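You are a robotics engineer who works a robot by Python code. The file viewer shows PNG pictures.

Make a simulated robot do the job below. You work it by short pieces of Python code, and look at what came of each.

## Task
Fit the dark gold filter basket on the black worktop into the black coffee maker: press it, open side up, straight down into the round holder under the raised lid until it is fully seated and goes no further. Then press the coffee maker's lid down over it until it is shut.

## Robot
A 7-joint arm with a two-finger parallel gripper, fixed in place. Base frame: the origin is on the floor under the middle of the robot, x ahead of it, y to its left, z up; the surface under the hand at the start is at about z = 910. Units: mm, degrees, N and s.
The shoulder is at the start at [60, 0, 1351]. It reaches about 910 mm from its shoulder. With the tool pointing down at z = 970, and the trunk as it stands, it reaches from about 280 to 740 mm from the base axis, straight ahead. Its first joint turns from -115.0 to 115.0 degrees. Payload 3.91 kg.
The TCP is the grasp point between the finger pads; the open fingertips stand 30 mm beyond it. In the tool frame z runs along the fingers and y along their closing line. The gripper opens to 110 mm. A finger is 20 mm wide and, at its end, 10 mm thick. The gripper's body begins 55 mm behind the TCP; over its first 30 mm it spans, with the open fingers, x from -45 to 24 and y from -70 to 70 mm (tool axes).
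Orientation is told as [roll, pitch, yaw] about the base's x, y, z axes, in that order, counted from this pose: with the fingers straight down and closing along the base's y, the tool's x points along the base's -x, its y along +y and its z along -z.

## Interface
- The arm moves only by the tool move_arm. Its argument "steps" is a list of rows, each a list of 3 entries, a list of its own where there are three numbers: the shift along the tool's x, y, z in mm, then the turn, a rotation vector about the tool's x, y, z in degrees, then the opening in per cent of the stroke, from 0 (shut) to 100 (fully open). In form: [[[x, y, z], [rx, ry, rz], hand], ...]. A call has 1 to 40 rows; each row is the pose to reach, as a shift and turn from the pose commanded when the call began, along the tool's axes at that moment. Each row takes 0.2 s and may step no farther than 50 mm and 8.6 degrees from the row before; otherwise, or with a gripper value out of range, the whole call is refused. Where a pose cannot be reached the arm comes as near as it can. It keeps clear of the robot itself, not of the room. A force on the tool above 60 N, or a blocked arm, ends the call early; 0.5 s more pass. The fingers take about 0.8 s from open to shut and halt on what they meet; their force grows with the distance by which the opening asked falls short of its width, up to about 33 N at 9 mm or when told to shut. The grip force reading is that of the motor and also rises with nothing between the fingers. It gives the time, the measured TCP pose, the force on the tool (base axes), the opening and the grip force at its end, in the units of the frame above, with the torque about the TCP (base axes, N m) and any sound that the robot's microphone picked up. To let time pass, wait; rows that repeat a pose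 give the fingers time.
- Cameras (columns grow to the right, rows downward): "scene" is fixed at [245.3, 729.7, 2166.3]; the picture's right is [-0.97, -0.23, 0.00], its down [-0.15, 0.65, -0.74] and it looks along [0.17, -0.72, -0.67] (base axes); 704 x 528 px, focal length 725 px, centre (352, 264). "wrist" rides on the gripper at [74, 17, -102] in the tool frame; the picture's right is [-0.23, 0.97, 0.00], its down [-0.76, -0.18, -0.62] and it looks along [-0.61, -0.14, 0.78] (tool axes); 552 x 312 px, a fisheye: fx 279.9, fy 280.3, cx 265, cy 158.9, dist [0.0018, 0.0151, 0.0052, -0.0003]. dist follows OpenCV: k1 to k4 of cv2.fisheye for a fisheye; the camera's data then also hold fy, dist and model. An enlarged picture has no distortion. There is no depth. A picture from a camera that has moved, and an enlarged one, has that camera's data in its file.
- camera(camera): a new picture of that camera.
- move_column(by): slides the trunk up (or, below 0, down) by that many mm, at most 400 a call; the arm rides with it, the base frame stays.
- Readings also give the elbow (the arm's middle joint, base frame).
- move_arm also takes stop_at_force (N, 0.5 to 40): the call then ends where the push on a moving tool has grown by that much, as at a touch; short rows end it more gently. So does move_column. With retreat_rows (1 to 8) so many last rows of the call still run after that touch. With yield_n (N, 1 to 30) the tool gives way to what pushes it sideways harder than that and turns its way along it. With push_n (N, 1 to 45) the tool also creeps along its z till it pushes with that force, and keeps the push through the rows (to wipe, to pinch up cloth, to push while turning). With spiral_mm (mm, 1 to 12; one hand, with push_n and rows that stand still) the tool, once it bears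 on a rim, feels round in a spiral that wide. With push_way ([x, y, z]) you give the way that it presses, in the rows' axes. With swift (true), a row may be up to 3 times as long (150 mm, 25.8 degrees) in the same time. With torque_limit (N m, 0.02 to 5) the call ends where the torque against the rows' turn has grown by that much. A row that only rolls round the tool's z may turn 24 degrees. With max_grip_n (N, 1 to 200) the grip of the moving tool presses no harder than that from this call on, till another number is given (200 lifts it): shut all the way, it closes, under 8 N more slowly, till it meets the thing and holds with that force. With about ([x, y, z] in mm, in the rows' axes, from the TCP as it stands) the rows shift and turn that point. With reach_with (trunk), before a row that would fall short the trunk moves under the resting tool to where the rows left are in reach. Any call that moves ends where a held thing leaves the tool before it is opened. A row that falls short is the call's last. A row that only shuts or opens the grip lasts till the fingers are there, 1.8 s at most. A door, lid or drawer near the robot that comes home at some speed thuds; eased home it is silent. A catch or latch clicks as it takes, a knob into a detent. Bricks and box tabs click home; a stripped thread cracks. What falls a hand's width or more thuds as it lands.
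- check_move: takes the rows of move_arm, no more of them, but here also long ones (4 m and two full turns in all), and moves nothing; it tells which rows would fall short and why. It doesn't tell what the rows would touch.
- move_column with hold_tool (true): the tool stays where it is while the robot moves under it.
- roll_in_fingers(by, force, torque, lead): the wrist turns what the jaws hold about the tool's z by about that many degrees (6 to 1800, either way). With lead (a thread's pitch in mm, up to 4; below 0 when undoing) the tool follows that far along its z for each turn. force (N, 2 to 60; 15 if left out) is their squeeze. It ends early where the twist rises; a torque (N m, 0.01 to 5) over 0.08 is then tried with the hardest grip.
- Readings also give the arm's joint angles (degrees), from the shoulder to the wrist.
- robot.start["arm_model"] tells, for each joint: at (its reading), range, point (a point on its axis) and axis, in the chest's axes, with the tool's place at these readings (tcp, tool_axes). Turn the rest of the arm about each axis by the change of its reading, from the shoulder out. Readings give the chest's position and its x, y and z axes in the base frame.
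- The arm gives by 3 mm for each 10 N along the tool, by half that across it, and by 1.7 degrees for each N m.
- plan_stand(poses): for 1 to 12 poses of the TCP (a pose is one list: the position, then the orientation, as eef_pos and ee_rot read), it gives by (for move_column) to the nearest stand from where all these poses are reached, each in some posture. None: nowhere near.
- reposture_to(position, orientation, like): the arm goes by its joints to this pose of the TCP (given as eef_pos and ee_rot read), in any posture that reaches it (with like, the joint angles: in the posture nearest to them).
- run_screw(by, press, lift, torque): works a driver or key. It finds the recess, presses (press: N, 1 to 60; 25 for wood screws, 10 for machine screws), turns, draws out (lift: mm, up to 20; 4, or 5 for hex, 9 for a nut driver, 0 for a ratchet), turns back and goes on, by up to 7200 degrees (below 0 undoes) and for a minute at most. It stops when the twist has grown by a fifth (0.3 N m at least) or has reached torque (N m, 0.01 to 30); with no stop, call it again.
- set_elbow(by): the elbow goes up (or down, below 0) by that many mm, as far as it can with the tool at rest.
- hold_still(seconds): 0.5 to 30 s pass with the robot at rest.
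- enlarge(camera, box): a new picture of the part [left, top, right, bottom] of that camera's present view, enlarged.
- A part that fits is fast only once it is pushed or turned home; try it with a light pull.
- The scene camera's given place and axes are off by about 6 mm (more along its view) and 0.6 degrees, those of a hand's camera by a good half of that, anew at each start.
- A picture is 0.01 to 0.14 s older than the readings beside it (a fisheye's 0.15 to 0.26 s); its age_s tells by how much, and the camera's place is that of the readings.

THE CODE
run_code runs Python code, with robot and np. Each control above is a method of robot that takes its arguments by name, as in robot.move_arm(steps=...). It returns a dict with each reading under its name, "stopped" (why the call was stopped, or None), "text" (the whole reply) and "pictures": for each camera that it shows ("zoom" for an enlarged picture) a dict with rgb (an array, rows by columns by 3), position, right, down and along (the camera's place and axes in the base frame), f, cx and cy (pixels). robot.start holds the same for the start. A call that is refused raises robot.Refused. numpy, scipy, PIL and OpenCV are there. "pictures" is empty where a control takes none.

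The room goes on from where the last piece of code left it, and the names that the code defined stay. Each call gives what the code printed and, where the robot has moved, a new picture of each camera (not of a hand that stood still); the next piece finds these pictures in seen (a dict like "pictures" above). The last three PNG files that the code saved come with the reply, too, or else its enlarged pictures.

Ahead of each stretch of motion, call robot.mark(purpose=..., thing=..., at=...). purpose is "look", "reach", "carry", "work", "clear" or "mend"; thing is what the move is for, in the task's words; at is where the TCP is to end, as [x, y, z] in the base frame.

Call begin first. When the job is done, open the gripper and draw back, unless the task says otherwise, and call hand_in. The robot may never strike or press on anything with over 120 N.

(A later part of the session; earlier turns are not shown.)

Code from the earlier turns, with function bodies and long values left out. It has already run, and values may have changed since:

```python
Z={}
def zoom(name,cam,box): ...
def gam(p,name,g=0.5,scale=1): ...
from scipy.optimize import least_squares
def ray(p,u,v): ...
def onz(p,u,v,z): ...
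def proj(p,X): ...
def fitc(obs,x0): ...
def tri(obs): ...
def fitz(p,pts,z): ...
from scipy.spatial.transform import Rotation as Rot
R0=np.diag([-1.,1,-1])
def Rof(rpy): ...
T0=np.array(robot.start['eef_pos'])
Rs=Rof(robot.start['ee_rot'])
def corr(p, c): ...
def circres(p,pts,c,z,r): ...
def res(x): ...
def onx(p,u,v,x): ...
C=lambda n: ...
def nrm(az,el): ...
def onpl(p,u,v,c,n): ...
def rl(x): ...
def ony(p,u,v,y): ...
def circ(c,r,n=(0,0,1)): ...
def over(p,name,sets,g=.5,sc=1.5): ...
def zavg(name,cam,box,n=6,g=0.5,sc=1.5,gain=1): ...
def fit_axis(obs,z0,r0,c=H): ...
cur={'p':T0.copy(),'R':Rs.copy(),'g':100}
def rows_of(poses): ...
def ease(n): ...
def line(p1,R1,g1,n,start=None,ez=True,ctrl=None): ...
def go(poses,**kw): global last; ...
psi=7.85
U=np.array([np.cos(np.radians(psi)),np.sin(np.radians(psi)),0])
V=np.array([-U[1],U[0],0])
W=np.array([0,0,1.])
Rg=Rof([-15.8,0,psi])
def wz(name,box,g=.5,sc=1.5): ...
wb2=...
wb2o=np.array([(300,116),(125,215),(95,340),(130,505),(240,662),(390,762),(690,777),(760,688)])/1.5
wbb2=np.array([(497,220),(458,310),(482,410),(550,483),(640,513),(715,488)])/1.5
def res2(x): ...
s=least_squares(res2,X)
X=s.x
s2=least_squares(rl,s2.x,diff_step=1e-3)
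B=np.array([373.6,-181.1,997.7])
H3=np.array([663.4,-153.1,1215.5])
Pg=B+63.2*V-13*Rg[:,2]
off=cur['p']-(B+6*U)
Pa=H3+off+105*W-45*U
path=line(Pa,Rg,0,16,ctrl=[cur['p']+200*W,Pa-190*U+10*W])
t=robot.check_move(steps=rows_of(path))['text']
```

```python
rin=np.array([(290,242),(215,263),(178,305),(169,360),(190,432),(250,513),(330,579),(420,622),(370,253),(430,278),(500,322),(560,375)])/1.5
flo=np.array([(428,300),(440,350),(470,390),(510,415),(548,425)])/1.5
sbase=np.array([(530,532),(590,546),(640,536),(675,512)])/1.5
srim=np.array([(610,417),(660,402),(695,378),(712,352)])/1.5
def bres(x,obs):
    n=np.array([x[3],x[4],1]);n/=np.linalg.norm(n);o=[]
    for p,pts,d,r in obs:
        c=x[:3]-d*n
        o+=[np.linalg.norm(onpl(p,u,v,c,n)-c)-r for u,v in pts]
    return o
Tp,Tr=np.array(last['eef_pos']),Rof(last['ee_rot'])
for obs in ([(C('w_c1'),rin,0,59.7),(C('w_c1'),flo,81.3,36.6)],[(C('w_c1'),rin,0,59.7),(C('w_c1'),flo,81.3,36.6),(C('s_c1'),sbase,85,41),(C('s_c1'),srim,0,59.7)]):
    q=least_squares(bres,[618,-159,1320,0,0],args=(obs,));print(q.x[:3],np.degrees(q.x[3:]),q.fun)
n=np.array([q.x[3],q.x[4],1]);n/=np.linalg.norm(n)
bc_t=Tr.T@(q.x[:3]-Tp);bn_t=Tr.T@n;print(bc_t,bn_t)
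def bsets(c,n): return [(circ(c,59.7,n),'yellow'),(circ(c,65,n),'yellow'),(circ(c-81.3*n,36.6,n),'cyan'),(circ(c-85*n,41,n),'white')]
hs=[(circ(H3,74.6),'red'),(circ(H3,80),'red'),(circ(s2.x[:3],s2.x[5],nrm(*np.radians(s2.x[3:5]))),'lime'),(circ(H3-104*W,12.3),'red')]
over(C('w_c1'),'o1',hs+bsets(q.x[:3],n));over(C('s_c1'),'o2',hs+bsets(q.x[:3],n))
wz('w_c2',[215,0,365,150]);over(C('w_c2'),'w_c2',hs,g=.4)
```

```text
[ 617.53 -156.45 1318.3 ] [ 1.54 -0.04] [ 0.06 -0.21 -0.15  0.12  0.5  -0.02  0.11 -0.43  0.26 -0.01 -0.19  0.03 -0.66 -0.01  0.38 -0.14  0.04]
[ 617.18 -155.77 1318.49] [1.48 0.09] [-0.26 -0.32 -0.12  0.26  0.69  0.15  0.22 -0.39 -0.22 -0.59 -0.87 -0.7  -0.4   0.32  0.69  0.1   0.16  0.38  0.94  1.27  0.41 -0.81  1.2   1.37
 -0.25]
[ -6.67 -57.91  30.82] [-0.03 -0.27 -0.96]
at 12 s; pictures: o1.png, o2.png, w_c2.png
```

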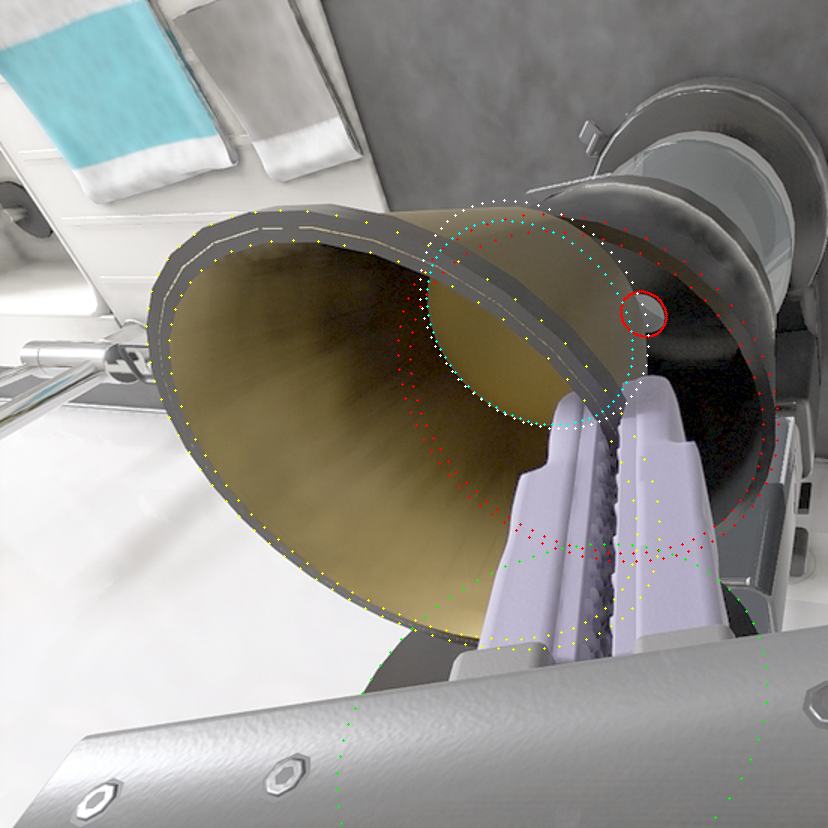

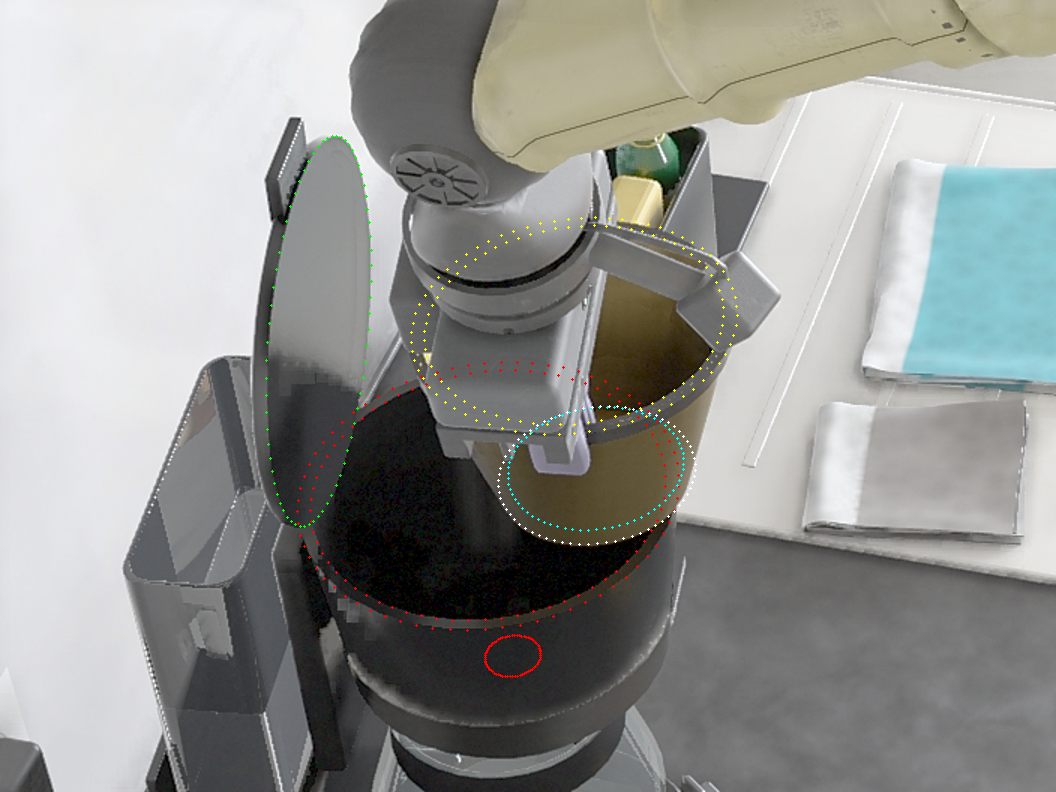

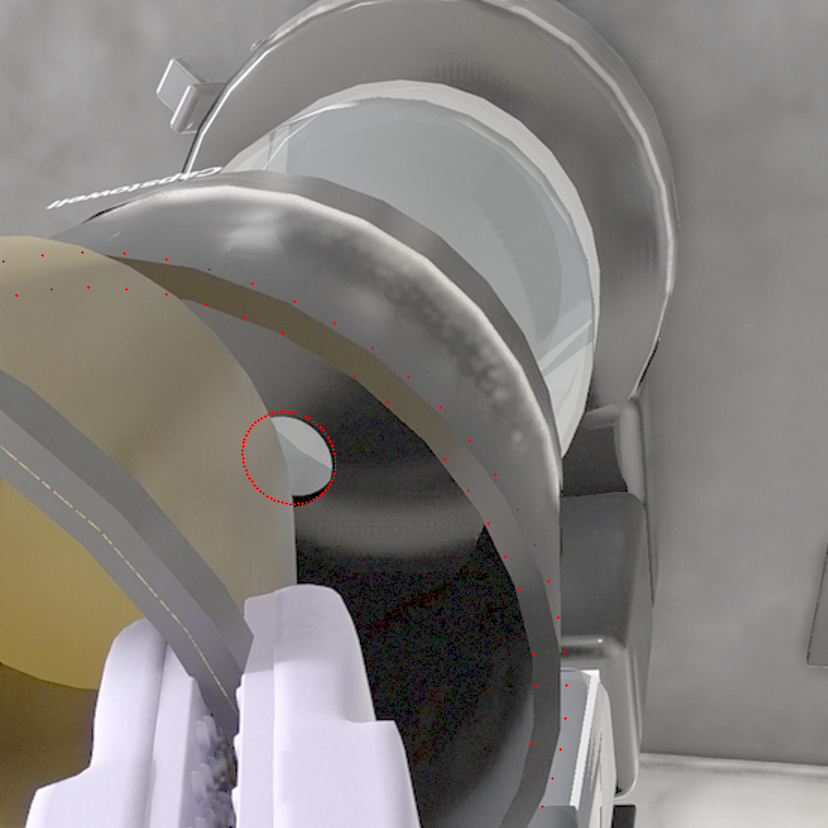

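```python
def tcp_for(u,v,z,R): return np.r_[H3[:2],z]+u*U+v*V-R@bc_t
e=np.array([-.6,.9,0])
P1=tcp_for(-7,-2.5,1238,Rg)-e
path=line(P1,Rg,0,10,ctrl=[tcp_for(-10,-1,1318,Rg)-e,tcp_for(-8,-2,1300,Rg)-e])
for p_,R_,_ in path:
    c=p_+e+R_@bc_t-H3;print(np.round([c@U,c@V,c[2]],1),end=';')
go(path)
def state():
    Tp,Tr=np.array(last['eef_pos']),Rof(last['ee_rot']);c=Tp+Tr@bc_t;n=Tr@bn_t
    print('basket uvz',np.round([(c-H3)@U,(c-H3)@V,c[2]],1),'bottom',np.round([(c-85*n-H3)@U,(c-85*n-H3)@V],1));return c,n
c,n=state()
wz('w_d',[60,0,350,250]);over(C('w_d'),'w_d',hs+bsets(c,n)[:1],g=.45)
p=zoom('s_d','scene',[165,215,305,375]);over(C('s_d'),'s_d',hs)
```

```text
[-39.9   2.1 102.4];[-32.5   1.3 101.5];[-24.8   0.4  98.9];[-18.2  -0.4  93.9];[-13.3  -1.1  85.8];[-10.1  -1.6  74.5];[-8.4 -2.  60.6];[-7.6 -2.3 45.7];[-7.2 -2.4 32. ];[-7.  -2.5 22.5];clock: 14.8
eef_pos: [640.7, -95.8, 1254.7]
ee_rot: [-15.7, 0.0, 7.4]
ft_force: [0.6, 0.8, -0.4]
ft_torque: [0.04, -0.02, 0.0]
width: 3.2
grasp_force: 33.6
joint angles: [2.3, 44.6, -3.2, 81.1, -16.8, 52.2, -1.9]
elbow: [359.0, -12.5, 1600.8]
joints allow a turn about the tool's z of: [220.0, -200.0]
trunk travel left (down, up): [-936.0, 54.0]
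chest position: [-0.4, 0.4, 1350.8]
chest axes: [[1.0, 0.0007, -0.0001], [-0.0007, 1.0, 0.0], [0.0001, 0.0, 1.0]]
err [-1.35 -0.97  2.81]
basket uvz [  -8.5   -4.3 1240.7] bottom [-10.7  -4.1]
s_d (528, 704, 3) {'position': array([ 245.3,  729.7, 2166.3]), 'right': array([-0.97, -0.23,  0.  ]), 'down': array([-0.15,  0.65, -0.74]), 'along': array([ 0.17, -0.72, -0.67]), 'f': 2393.6, 'cx': 738.1, 'cy': 161.7, 'age_s': 0.065}
at 15 s; pictures: scene, wrist, w_d.png, s_d.png
```

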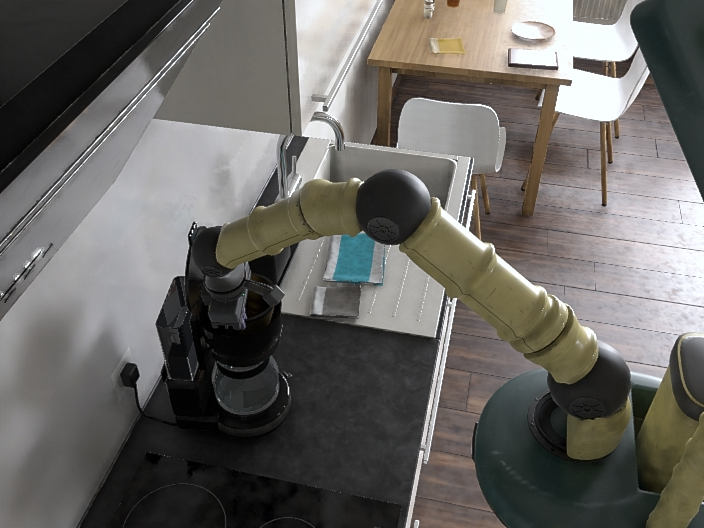

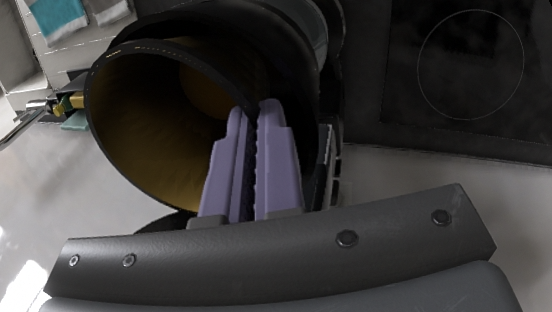

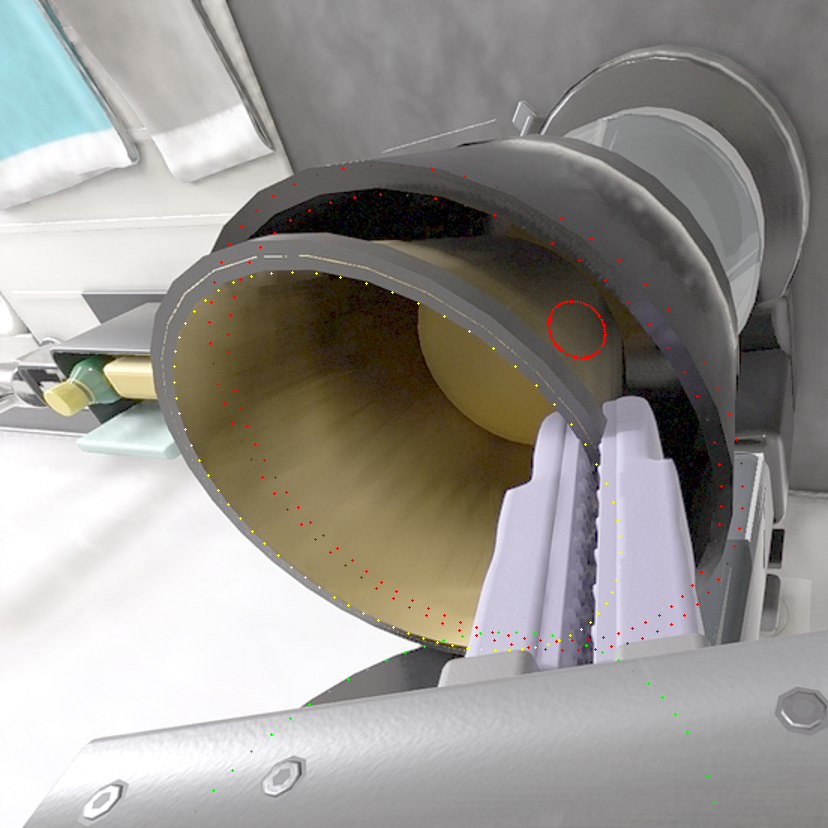

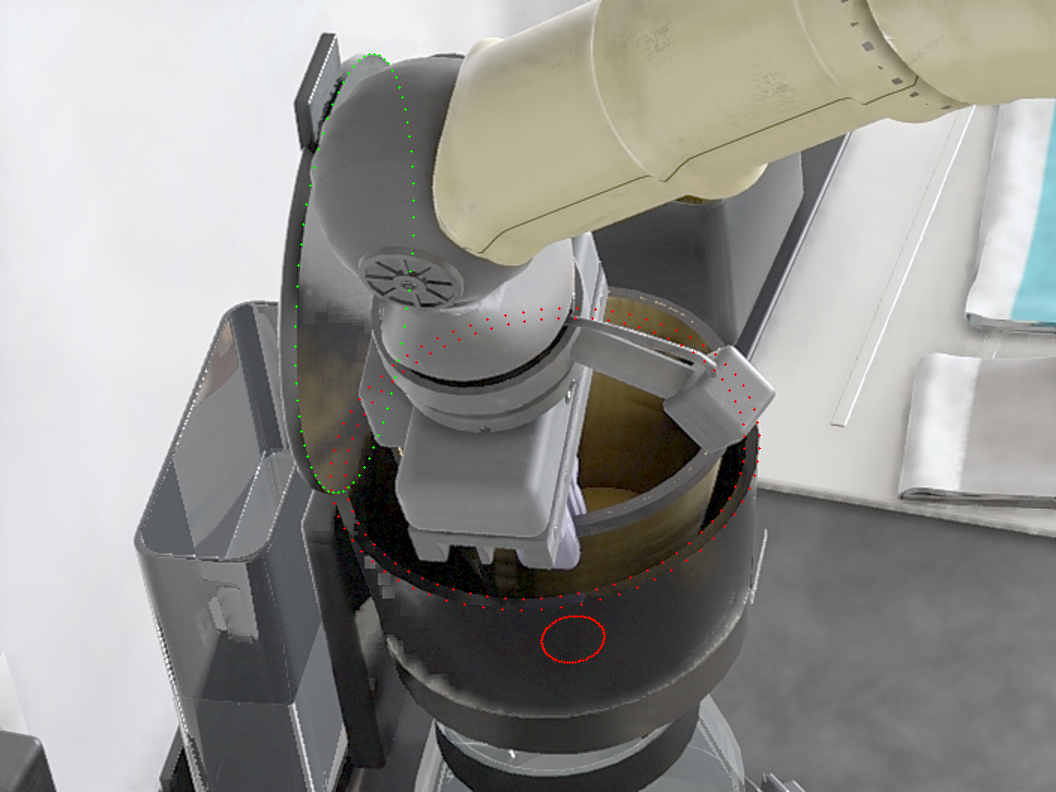

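```python
R1=Rof([-14.8,0,psi]);R2=Rof([-12.8,-1,psi])
a=line(tcp_for(-4.5,-3,1218,R1),R1,0,5,ez=False)
b=line(tcp_for(0,-4.2,1203,R2),R2,0,6,start=a[-1],ez=False)
go(a+b,stop_at_force=3)
c,n=state()
wz('w_d',[60,0,350,250]);over(C('w_d'),'w_d',hs+bsets(c,n)[:1],g=.45)
p=zoom('s_d','scene',[165,215,305,375]);over(C('s_d'),'s_d',hs)
```

```text
clock: 17.8
eef_pos: [646.5, -95.7, 1221.0]
ee_rot: [-12.8, -1.0, 7.5]
ft_force: [0.8, 1.2, 0.7]
ft_torque: [0.0, 0.07, 0.0]
width: 2.7
grasp_force: 32.9
joint angles: [4.4, 47.8, -1.4, 80.6, -14.9, 48.8, -3.1]
elbow: [373.2, -26.0, 1584.7]
joints allow a turn about the tool's z of: [220.0, -200.0]
trunk travel left (down, up): [-936.0, 54.0]
chest position: [-0.6, 0.5, 1350.8]
chest axes: [[1.0, -0.0001, -0.0001], [0.0001, 1.0, -0.0001], [0.0001, 0.0001, 1.0]]
err [-1.93 -0.19  0.89]
basket uvz [  -2.3   -4.2 1203.9] bottom [-3.   0.3]
s_d (528, 704, 3) {'position': array([ 245.3,  729.7, 2166.3]), 'right': array([-0.97, -0.23,  0.  ]), 'down': array([-0.15,  0.65, -0.74]), 'along': array([ 0.17, -0.72, -0.67]), 'f': 2393.6, 'cx': 738.1, 'cy': 161.7, 'age_s': 0.077}
at 18 s; pictures: scene, wrist, w_d.png, s_d.png
```

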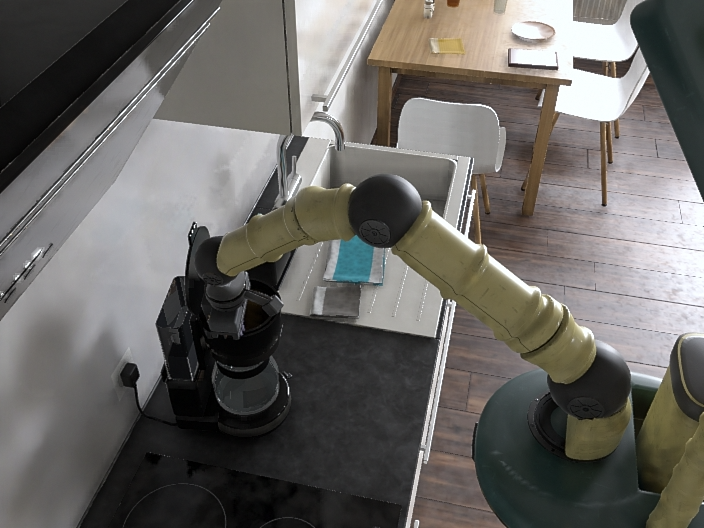

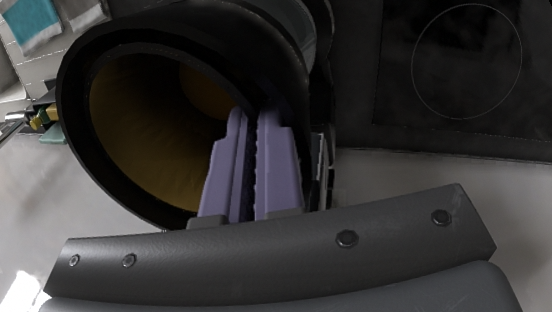

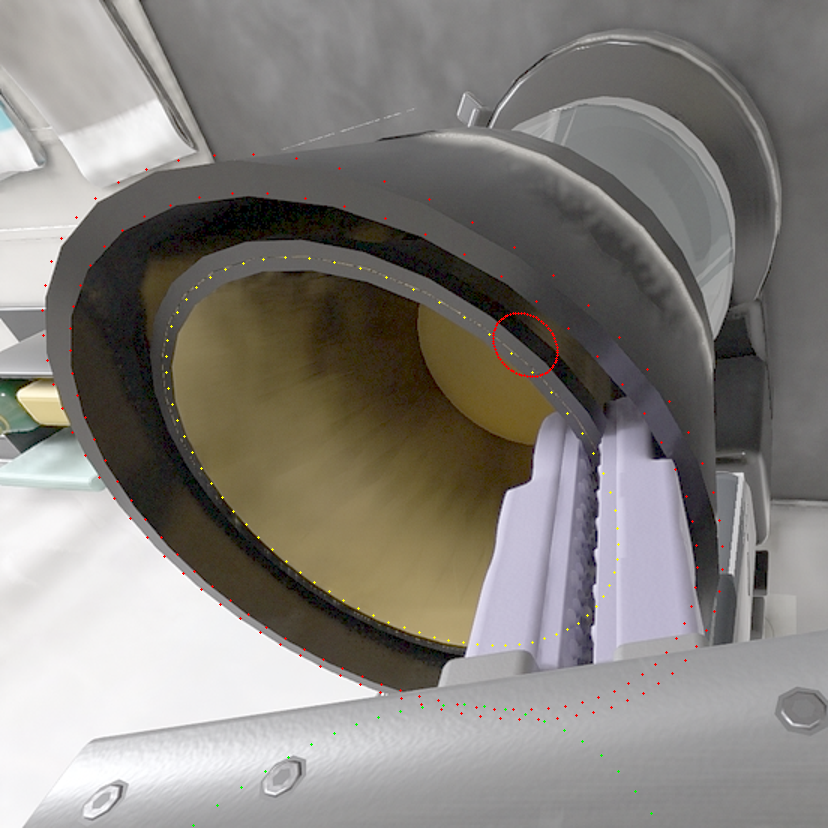

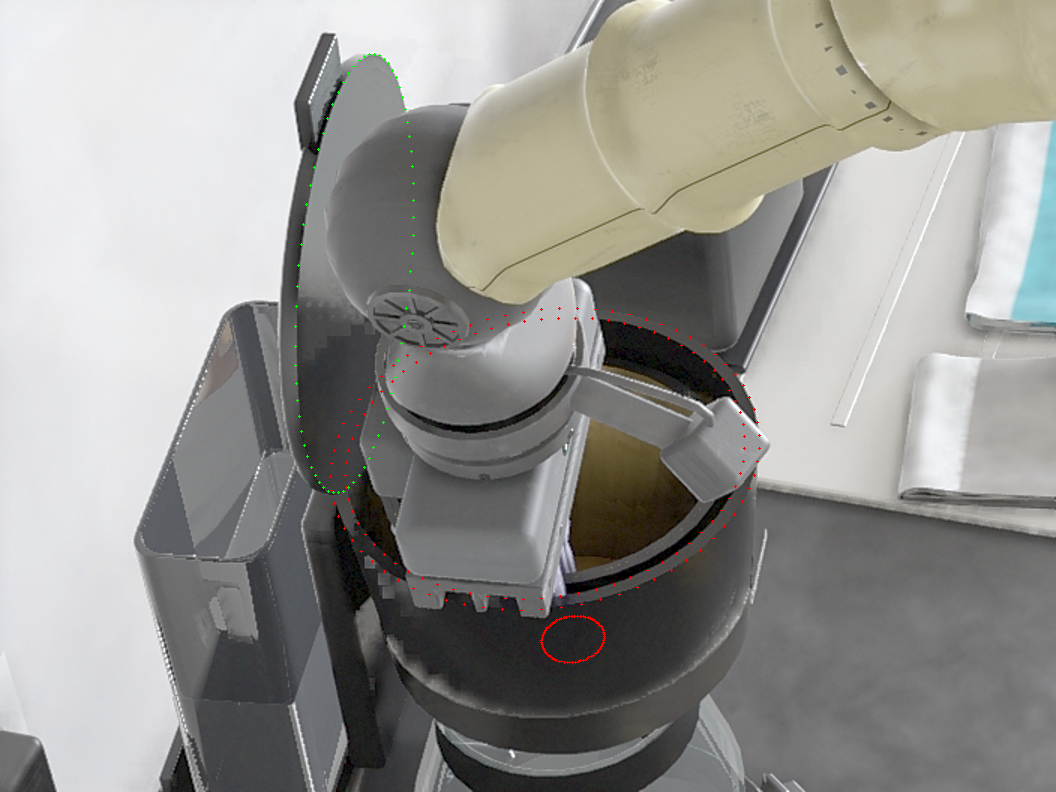

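```python
r=robot.camera(camera='wrist');print(r['text'])
A0=np.c_[[robot.start['pictures']['wrist'][k] for k in('right','down','along')]].T
camR=Rs.T@A0;camp=Rs.T@(robot.start['pictures']['wrist']['position']-T0)
def tcp_of(p):
    R=np.c_[p['right'],p['down'],p['along']]@camR.T;return p['position']-R@camp,R
Tp,Tr=tcp_of(r['pictures']['wrist']);print(Tp,Rot.from_matrix(Tr@R0).as_euler('xyz',degrees=True))
def uvz(c): return np.round([(c-H3)@U,(c-H3)@V,c[2]],1)
rin=np.array([(290,271),(220,281),(182,322),(172,375),(190,440),(250,527),(330,591),(420,635),(370,284),(430,309),(490,346),(545,398)])/1.5
flo=np.array([(417,320),(430,372),(460,410),(500,435),(530,443)])/1.5
q=least_squares(bres,[660,-155,1204,0,0],args=([(C('w_d'),rin,0,59.7),(C('w_d'),flo,81.3,36.6)],));print(uvz(q.x[:3]),np.degrees(q.x[3:]),q.fun,Tr.T@(q.x[:3]-Tp))
hin=np.array([(240,197),(170,203),(118,234),(84,280),(70,340),(80,410),(140,515),(250,615),(370,683),(315,208),(400,234),(480,272),(560,330),(620,390)])/1.5
q=least_squares(lambda x:circres(C('w_d'),hin,x[:2],x[2],74.6),H3);print(uvz(q.x),q.fun)
for xt in(-10,10):
  for y,z in((12,28),(12,2),(17,1)):
    P=Tp+Tr@np.array([xt,y,z]);print(uvz(P),np.linalg.norm((P-q.x)[:2]))
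wz('w_e',[220,70,330,180],g=.45)
```

```text
taken
[ 649.03  -97.11 1220.04] [-12.74  -0.98   7.75]
[  -0.1   -6.  1202.6] [ 0.83 -3.42] [-0.41  0.51  0.11  0.08 -0.23  0.   -0.6   0.59 -0.23 -0.08  0.28  0.09  0.13  0.25  0.06 -0.12  0.05] [ -6.29 -57.99  31.12]
[   0.6   -1.  1215.4] [ 0.24  0.88  0.36 -0.05 -0.12  0.21 -0.11 -1.34  1.11 -0.38 -0.5  -0.22 -0.18  0.07]
[   3.9   62.9 1190.3] 64.01964083090975
[   3.5   68.7 1215.6] 69.72836708851491
[   3.5   73.8 1215.5] 74.82157324493052
[ -16.1   63.  1189.9] 66.10043149651625
[ -16.5   68.7 1215.3] 71.76414723054272
[ -16.5   73.8 1215.1] 76.72187802741206
at 18 s; pictures: w_e.png
```

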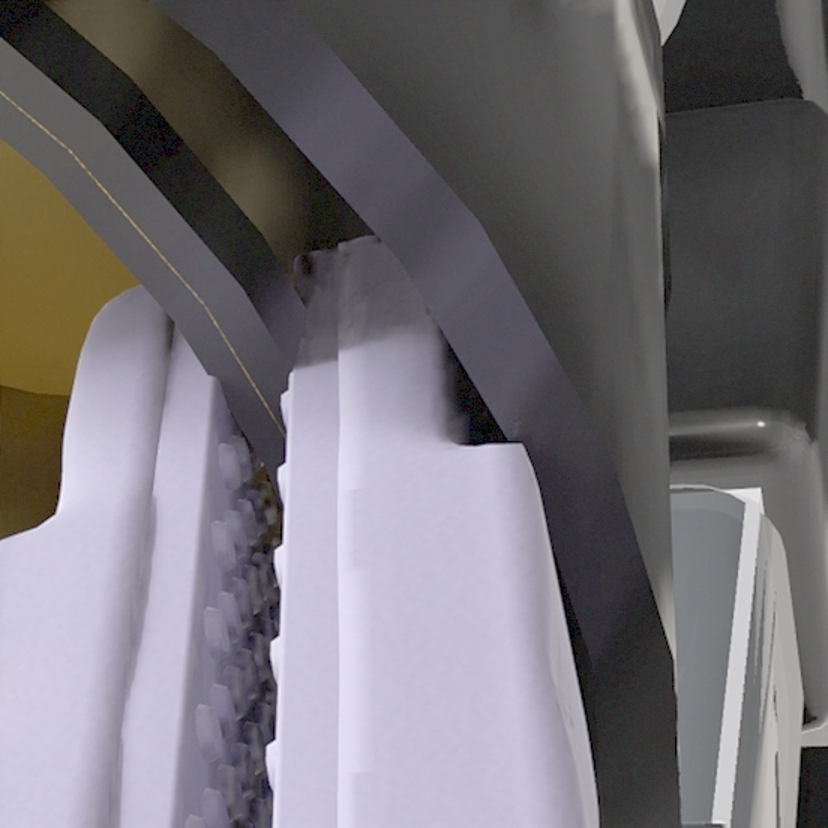

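```python
last=robot.hold_still(seconds=0.5);print(last['text']);print(cur['p'])
```

```text
clock: 18.3
eef_pos: [646.5, -95.7, 1221.0]
ee_rot: [-12.8, -1.0, 7.5]
ft_force: [-0.4, 0.1, 0.4]
mean force: [-0.31, 0.18, 0.94]
ft_torque: [-0.02, 0.07, 0.04]
width: 2.7
grasp_force: 32.4
joint angles: [4.3, 47.8, -1.4, 80.5, -14.9, 48.8, -3.1]
elbow: [373.2, -26.0, 1584.7]
trunk travel left (down, up): [-936.0, 54.0]
chest position: [-0.7, 0.4, 1350.8]
chest axes: [[1.0, -0.0001, -0.0001], [0.0001, 1.0, 0.0], [0.0001, 0.0, 1.0]]
[ 648.43  -95.51 1220.11]
at 18 s; pictures: scene, wrist
```

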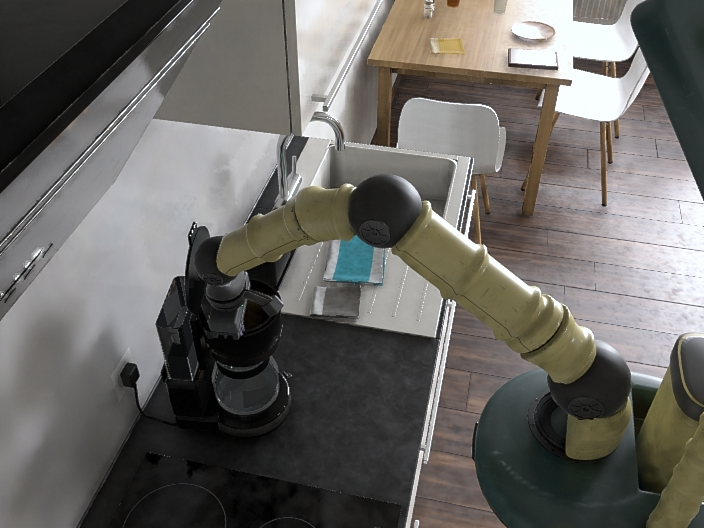

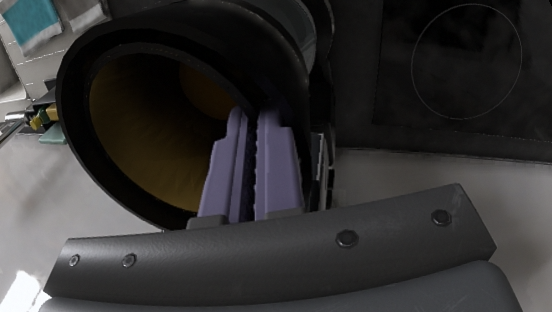

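```python
H3=np.array([663.5,-153.4,1215.4]);Rv=Rof([0,0,psi])
robot.mark(purpose='clear',thing='dark gold filter basket',at=(cur['p']+35*W-2*V).tolist())
p0=cur['p']-1.5*V+1.5*W
go([(p0,R2,9)]*3)
wz('w_r',[40,0,350,250],g=.45)
Pc=np.r_[H3[:2],1256]
if np.linalg.norm(last['ft_force'])<4:
    robot.mark(purpose='reach',thing='dark gold filter basket',at=(Pc-20*W).tolist())
    a=line(p0+36*W+3*V,R2,12,3,ez=False)
    b=line(Pc,Rv,100,7,start=a[-1],ctrl=[a[-1][0]+18*W-5*V,Pc+15*W],ez=False)
    go(a+b)
    wz('w_p',[100,0,450,260],g=.45)
    p=zoom('s_p','scene',[165,215,305,375]);over(C('s_p'),'s_p',hs)
```

```text
clock: 19.0
eef_pos: [648.8, -99.4, 1221.0]
ee_rot: [-12.7, -1.0, 7.5]
ft_force: [0.9, -2.9, 1.0]
mean force: [0.11, -3.26, 0.49]
ft_torque: [0.07, 0.04, 0.01]
width: 10.0
grasp_force: 0.0
joint angles: [4.6, 47.8, -1.3, 80.2, -14.8, 49.1, -3.5]
elbow: [373.8, -27.4, 1582.3]
joints allow a turn about the tool's z of: [220.0, -200.0]
trunk travel left (down, up): [-936.0, 54.0]
chest position: [-0.5, 0.1, 1350.7]
chest axes: [[1.0, -0.0001, -0.0002], [0.0001, 1.0, 0.0003], [0.0002, -0.0003, 1.0]]
err [ 0.17 -2.4  -0.61]
clock: 21.5
eef_pos: [661.8, -152.9, 1255.3]
ee_rot: [-0.1, 0.1, 7.7]
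ft_force: [0.5, 0.2, -0.4]
ft_torque: [-0.04, 0.02, 0.03]
width: 110.0
grasp_force: 0.1
joint angles: [17.3, 51.1, 6.2, 65.8, -5.5, 63.4, -18.6]
elbow: [370.1, -92.2, 1564.7]
joints allow a turn about the tool's z of: [220.0, -180.0]
trunk travel left (down, up): [-936.0, 54.0]
chest position: [-0.3, 0.6, 1350.8]
chest axes: [[1.0, -0.0001, -0.0003], [0.0001, 1.0, -0.0002], [0.0003, 0.0002, 1.0]]
err [-1.7  0.5 -0.7]
s_p (528, 704, 3) {'position': array([ 245.3,  729.7, 2166.3]), 'right': array([-0.97, -0.23,  0.  ]), 'down': array([-0.15,  0.65, -0.74]), 'along': array([ 0.17, -0.72, -0.67]), 'f': 2393.6, 'cx': 738.1, 'cy': 161.7, 'age_s': 0.076}
at 21 s; pictures: scene, wrist, w_r.png, w_p.png, s_p.png
```

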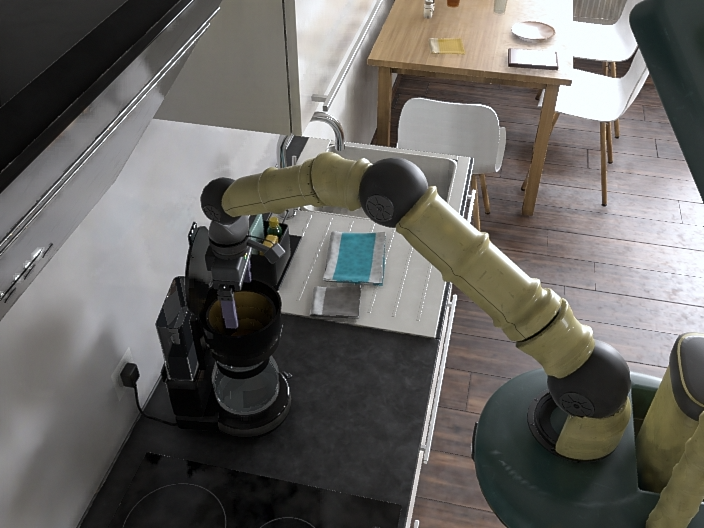

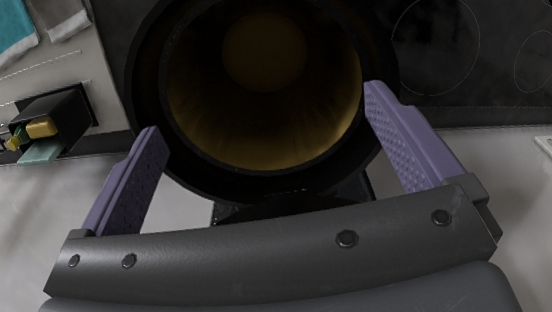

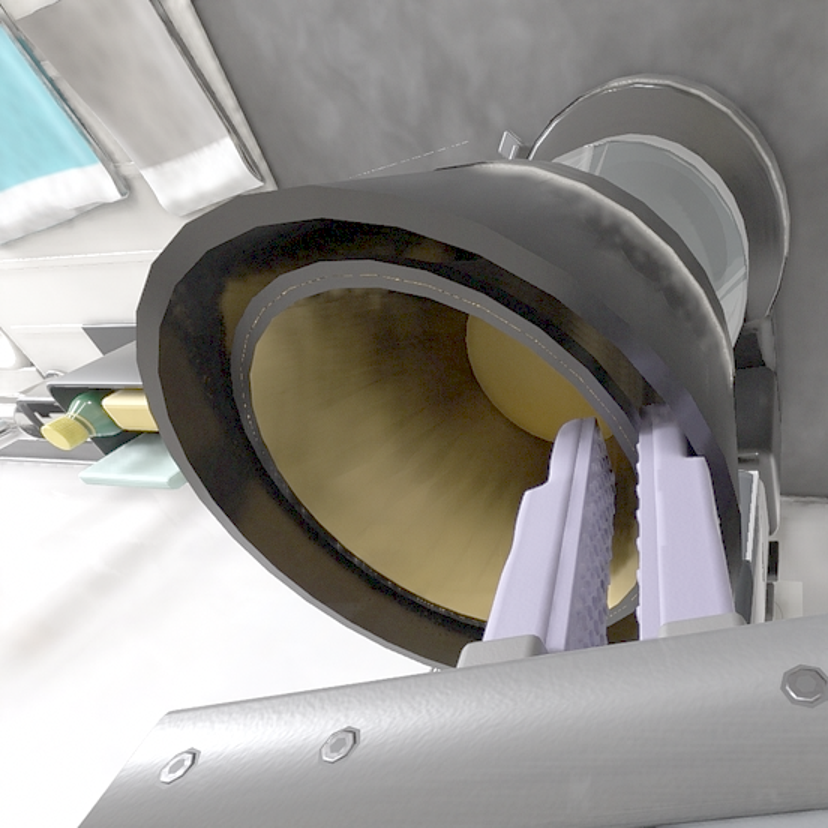

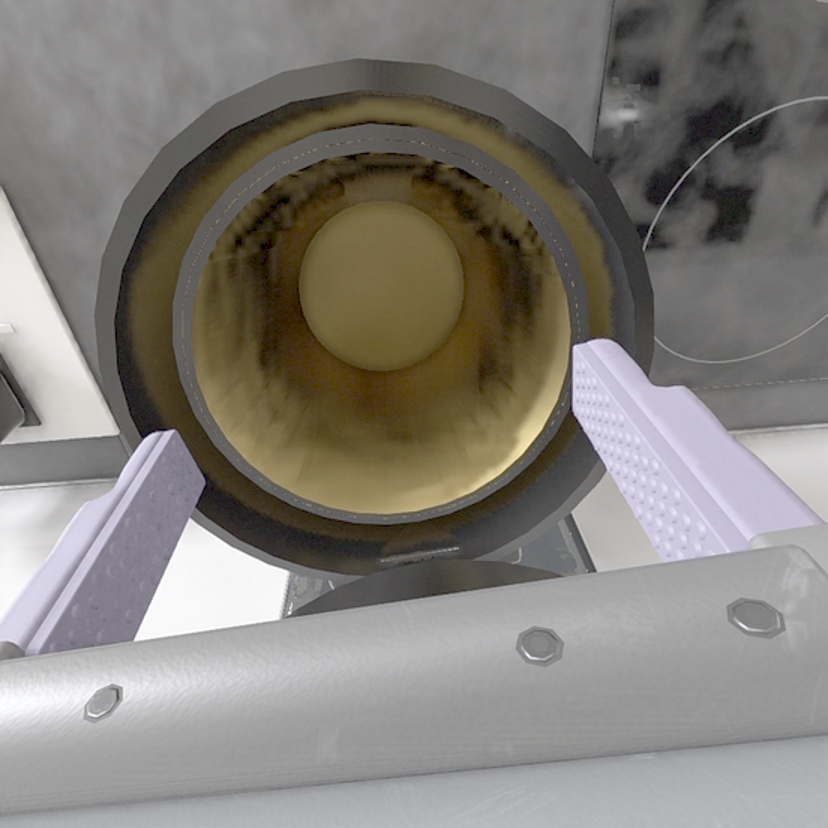

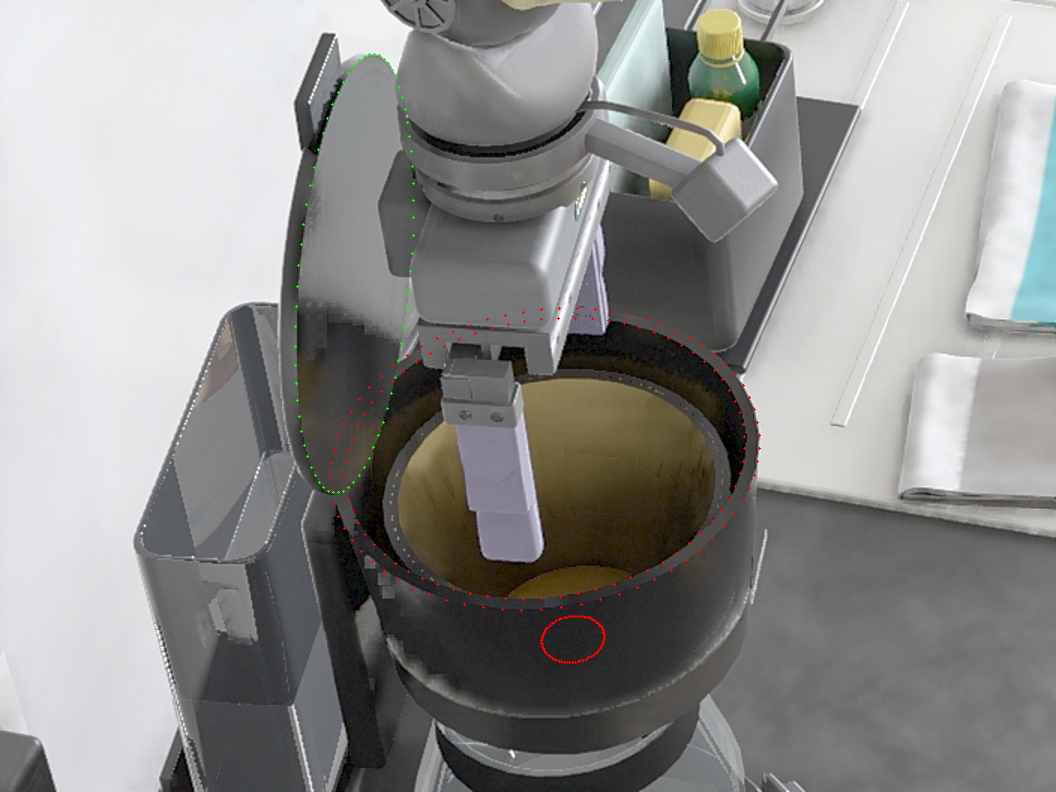

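```python
rin=np.array([(380,152),(290,173),(220,237),(191,330),(207,410),(262,478),(380,514),(480,487),(545,425),(570,335),(545,243),(470,175)])/1.5
flo=np.array([(381,201),(299,286),(382,371),(464,285),(323,226),(440,345)])/1.5
hin=np.array([(370,90),(228,131),(145,220),(116,330),(140,432),(230,533),(530,530),(634,320),(600,210),(500,120)])/1.5
q=least_squares(bres,[660,-155,1204,0,0],args=([(C('w_p'),rin,0,59.7),(C('w_p'),flo,81.3,36.6)],));print(uvz(q.x[:3]),np.degrees(q.x[3:]),q.fun)
q=least_squares(lambda x:circres(C('w_p'),hin,x[:2],x[2],74.6),H3);print(uvz(q.x),q.fun)
print(tcp_of(Z['w_p'])[0])
srin=np.array([(399,500),(412,455),(440,424),(570,378),(640,391),(695,425),(716,475),(700,528),(415,552)])
print(fit_axis([(C('s_p'),srin)],1200,60,H3[:2]))
zavg('s_before','scene',[200,270,290,345],n=3,g=.5);
```

```text
[  -2.6    3.2 1200.9] [ 0.22 -0.05] [ 0.13  0.14 -0.3  -0.45  0.16  0.93 -0.42 -0.46  0.09 -0.09  0.14 -0.09  0.11 -0.08  0.15  0.37 -0.04 -0.03]
[  -0.1    1.6 1216.7] [ 0.05  0.17 -0.07 -0.07 -0.21  0.15  0.14 -0.41  0.14  0.09]
[ 662.22 -152.82 1255.81]
(array([1195.98,   59.95]), array([-2.52, -1.44, -1.13,  0.83,  0.58,  2.07,  2.32,  1.66, -2.36]))
at 21 s; pictures: s_before.png
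```

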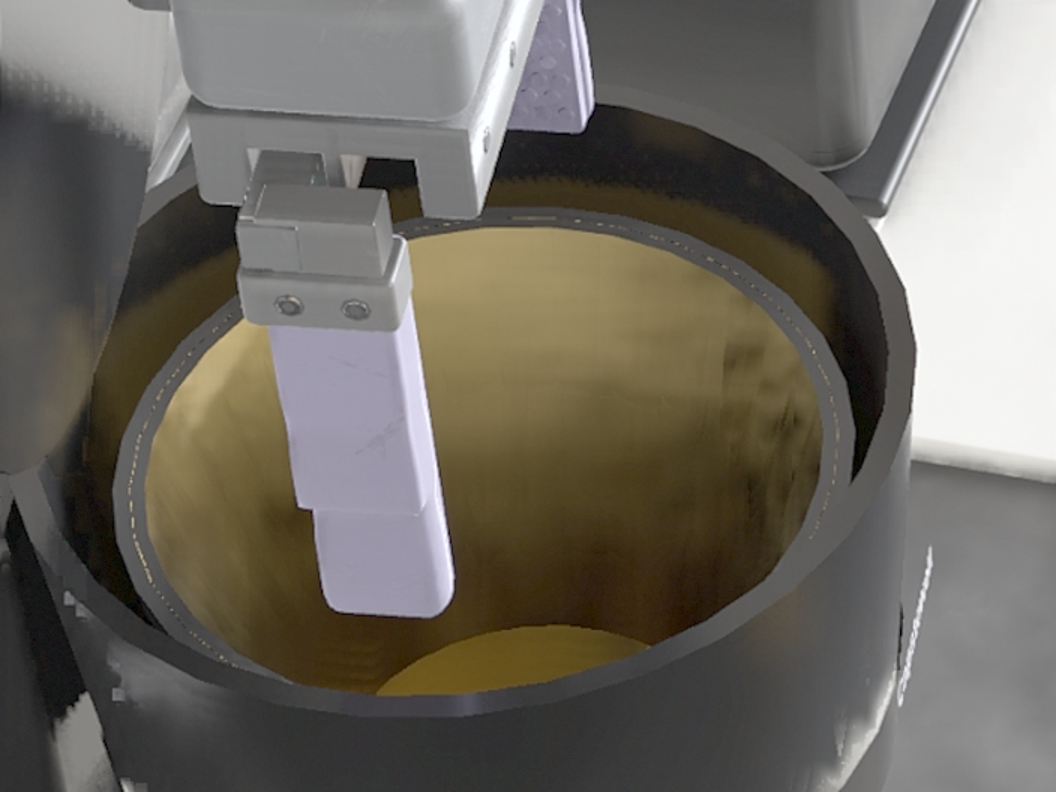

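```python
Pp=cur['p']+1.8*V-32*W
robot.mark(purpose='work',thing='dark gold filter basket',at=Pp.tolist())
a=line(cur['p']+1.8*V-12*W,Rv,100,3,ez=False);b=line(Pp,Rv,100,7,start=a[-1],ez=False)
go(a+b,stop_at_force=6)
print(last['stopped'])
wz('w_q',[100,0,450,260],g=.45)
zavg('s_touch','scene',[200,270,290,345],n=3,g=.5);
```

```text
clock: 24.2
eef_pos: [663.0, -152.1, 1228.8]
ee_rot: [0.0, -0.1, 7.6]
ft_force: [0.5, -0.5, 2.5]
ft_torque: [0.04, -0.01, 0.0]
width: 109.9
grasp_force: 0.0
joint angles: [17.1, 53.0, 6.0, 66.8, -5.6, 60.4, -18.3]
elbow: [378.5, -91.4, 1552.0]
joints allow a turn about the tool's z of: [220.0, -180.0]
trunk travel left (down, up): [-936.0, 54.0]
chest position: [-0.7, 0.4, 1350.7]
chest axes: [[1.0, -0.0001, 0.0], [0.0001, 1.0, 0.0], [0.0, 0.0, 1.0]]
stopped in row 10: the force on the tool changed by as much as was asked; the commanded pose now lies on the row's line, as far along as the tool got
err [-0.25 -0.48  4.8 ]
stopped in row 10: the force on the tool changed by as much as was asked; the commanded pose now lies on the row's line, as far along as the tool got
at 24 s; pictures: scene, wrist, w_q.png, s_touch.png
```

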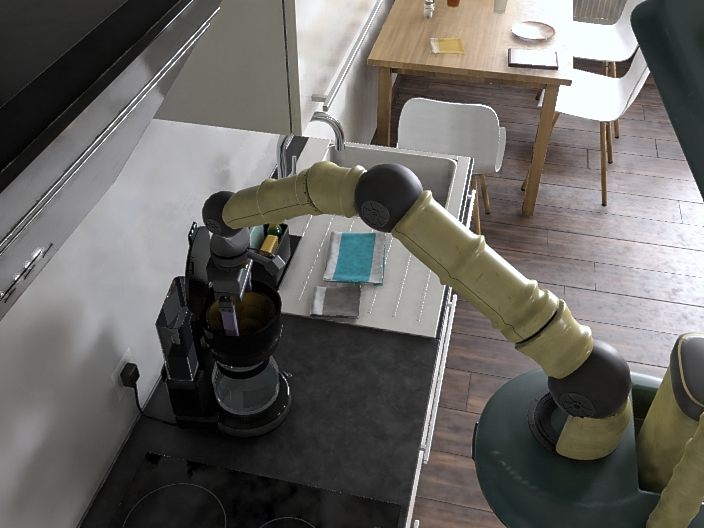

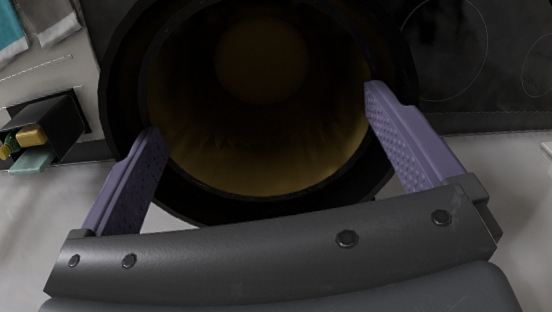

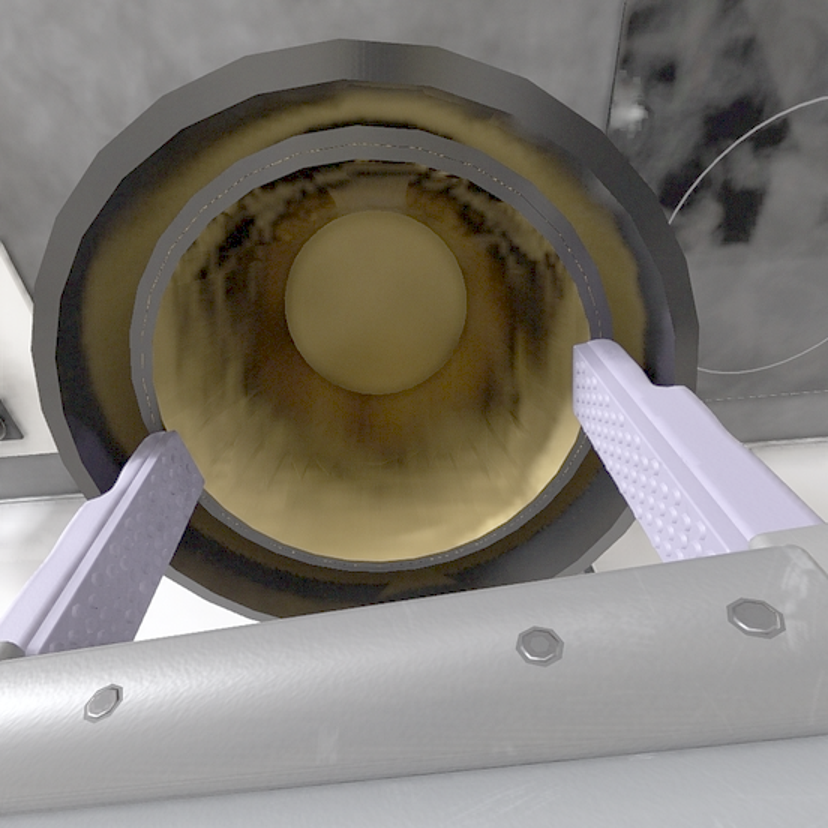

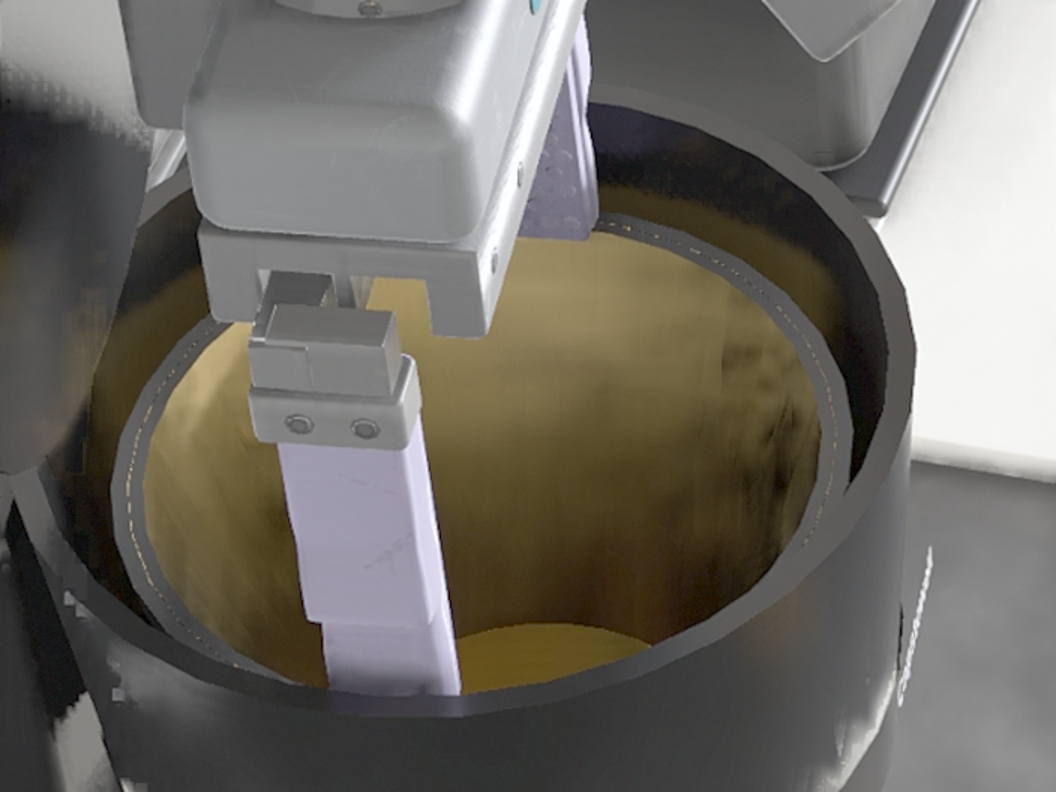

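```python
go([(cur['p'],cur['R'],100)]*8,push_n=30)
wz('w_q2',[100,0,450,260],g=.45)
zavg('s_press','scene',[200,270,290,345],n=3,g=.5);
```

```text
clock: 26.0
eef_pos: [662.9, -152.2, 1228.0]
ee_rot: [-0.6, -0.5, 7.5]
ft_force: [0.9, 0.6, 31.5]
mean force: [0.3, -0.24, 23.62]
ft_torque: [-0.13, 0.16, 0.02]
width: 109.8
grasp_force: 0.1
joint angles: [16.9, 53.4, 5.8, 66.7, -5.9, 59.7, -18.1]
elbow: [381.7, -93.3, 1551.5]
joints allow a turn about the tool's z of: [220.0, -180.0]
trunk travel left (down, up): [-936.0, 54.0]
chest position: [-3.2, 0.2, 1351.3]
chest axes: [[1.0, -0.0001, 0.0023], [0.0001, 1.0, -0.0006], [-0.0023, 0.0006, 1.0]]
err [-0.1 -0.1 -0.8]
at 26 s; pictures: scene, wrist, w_q2.png, s_press.png
```

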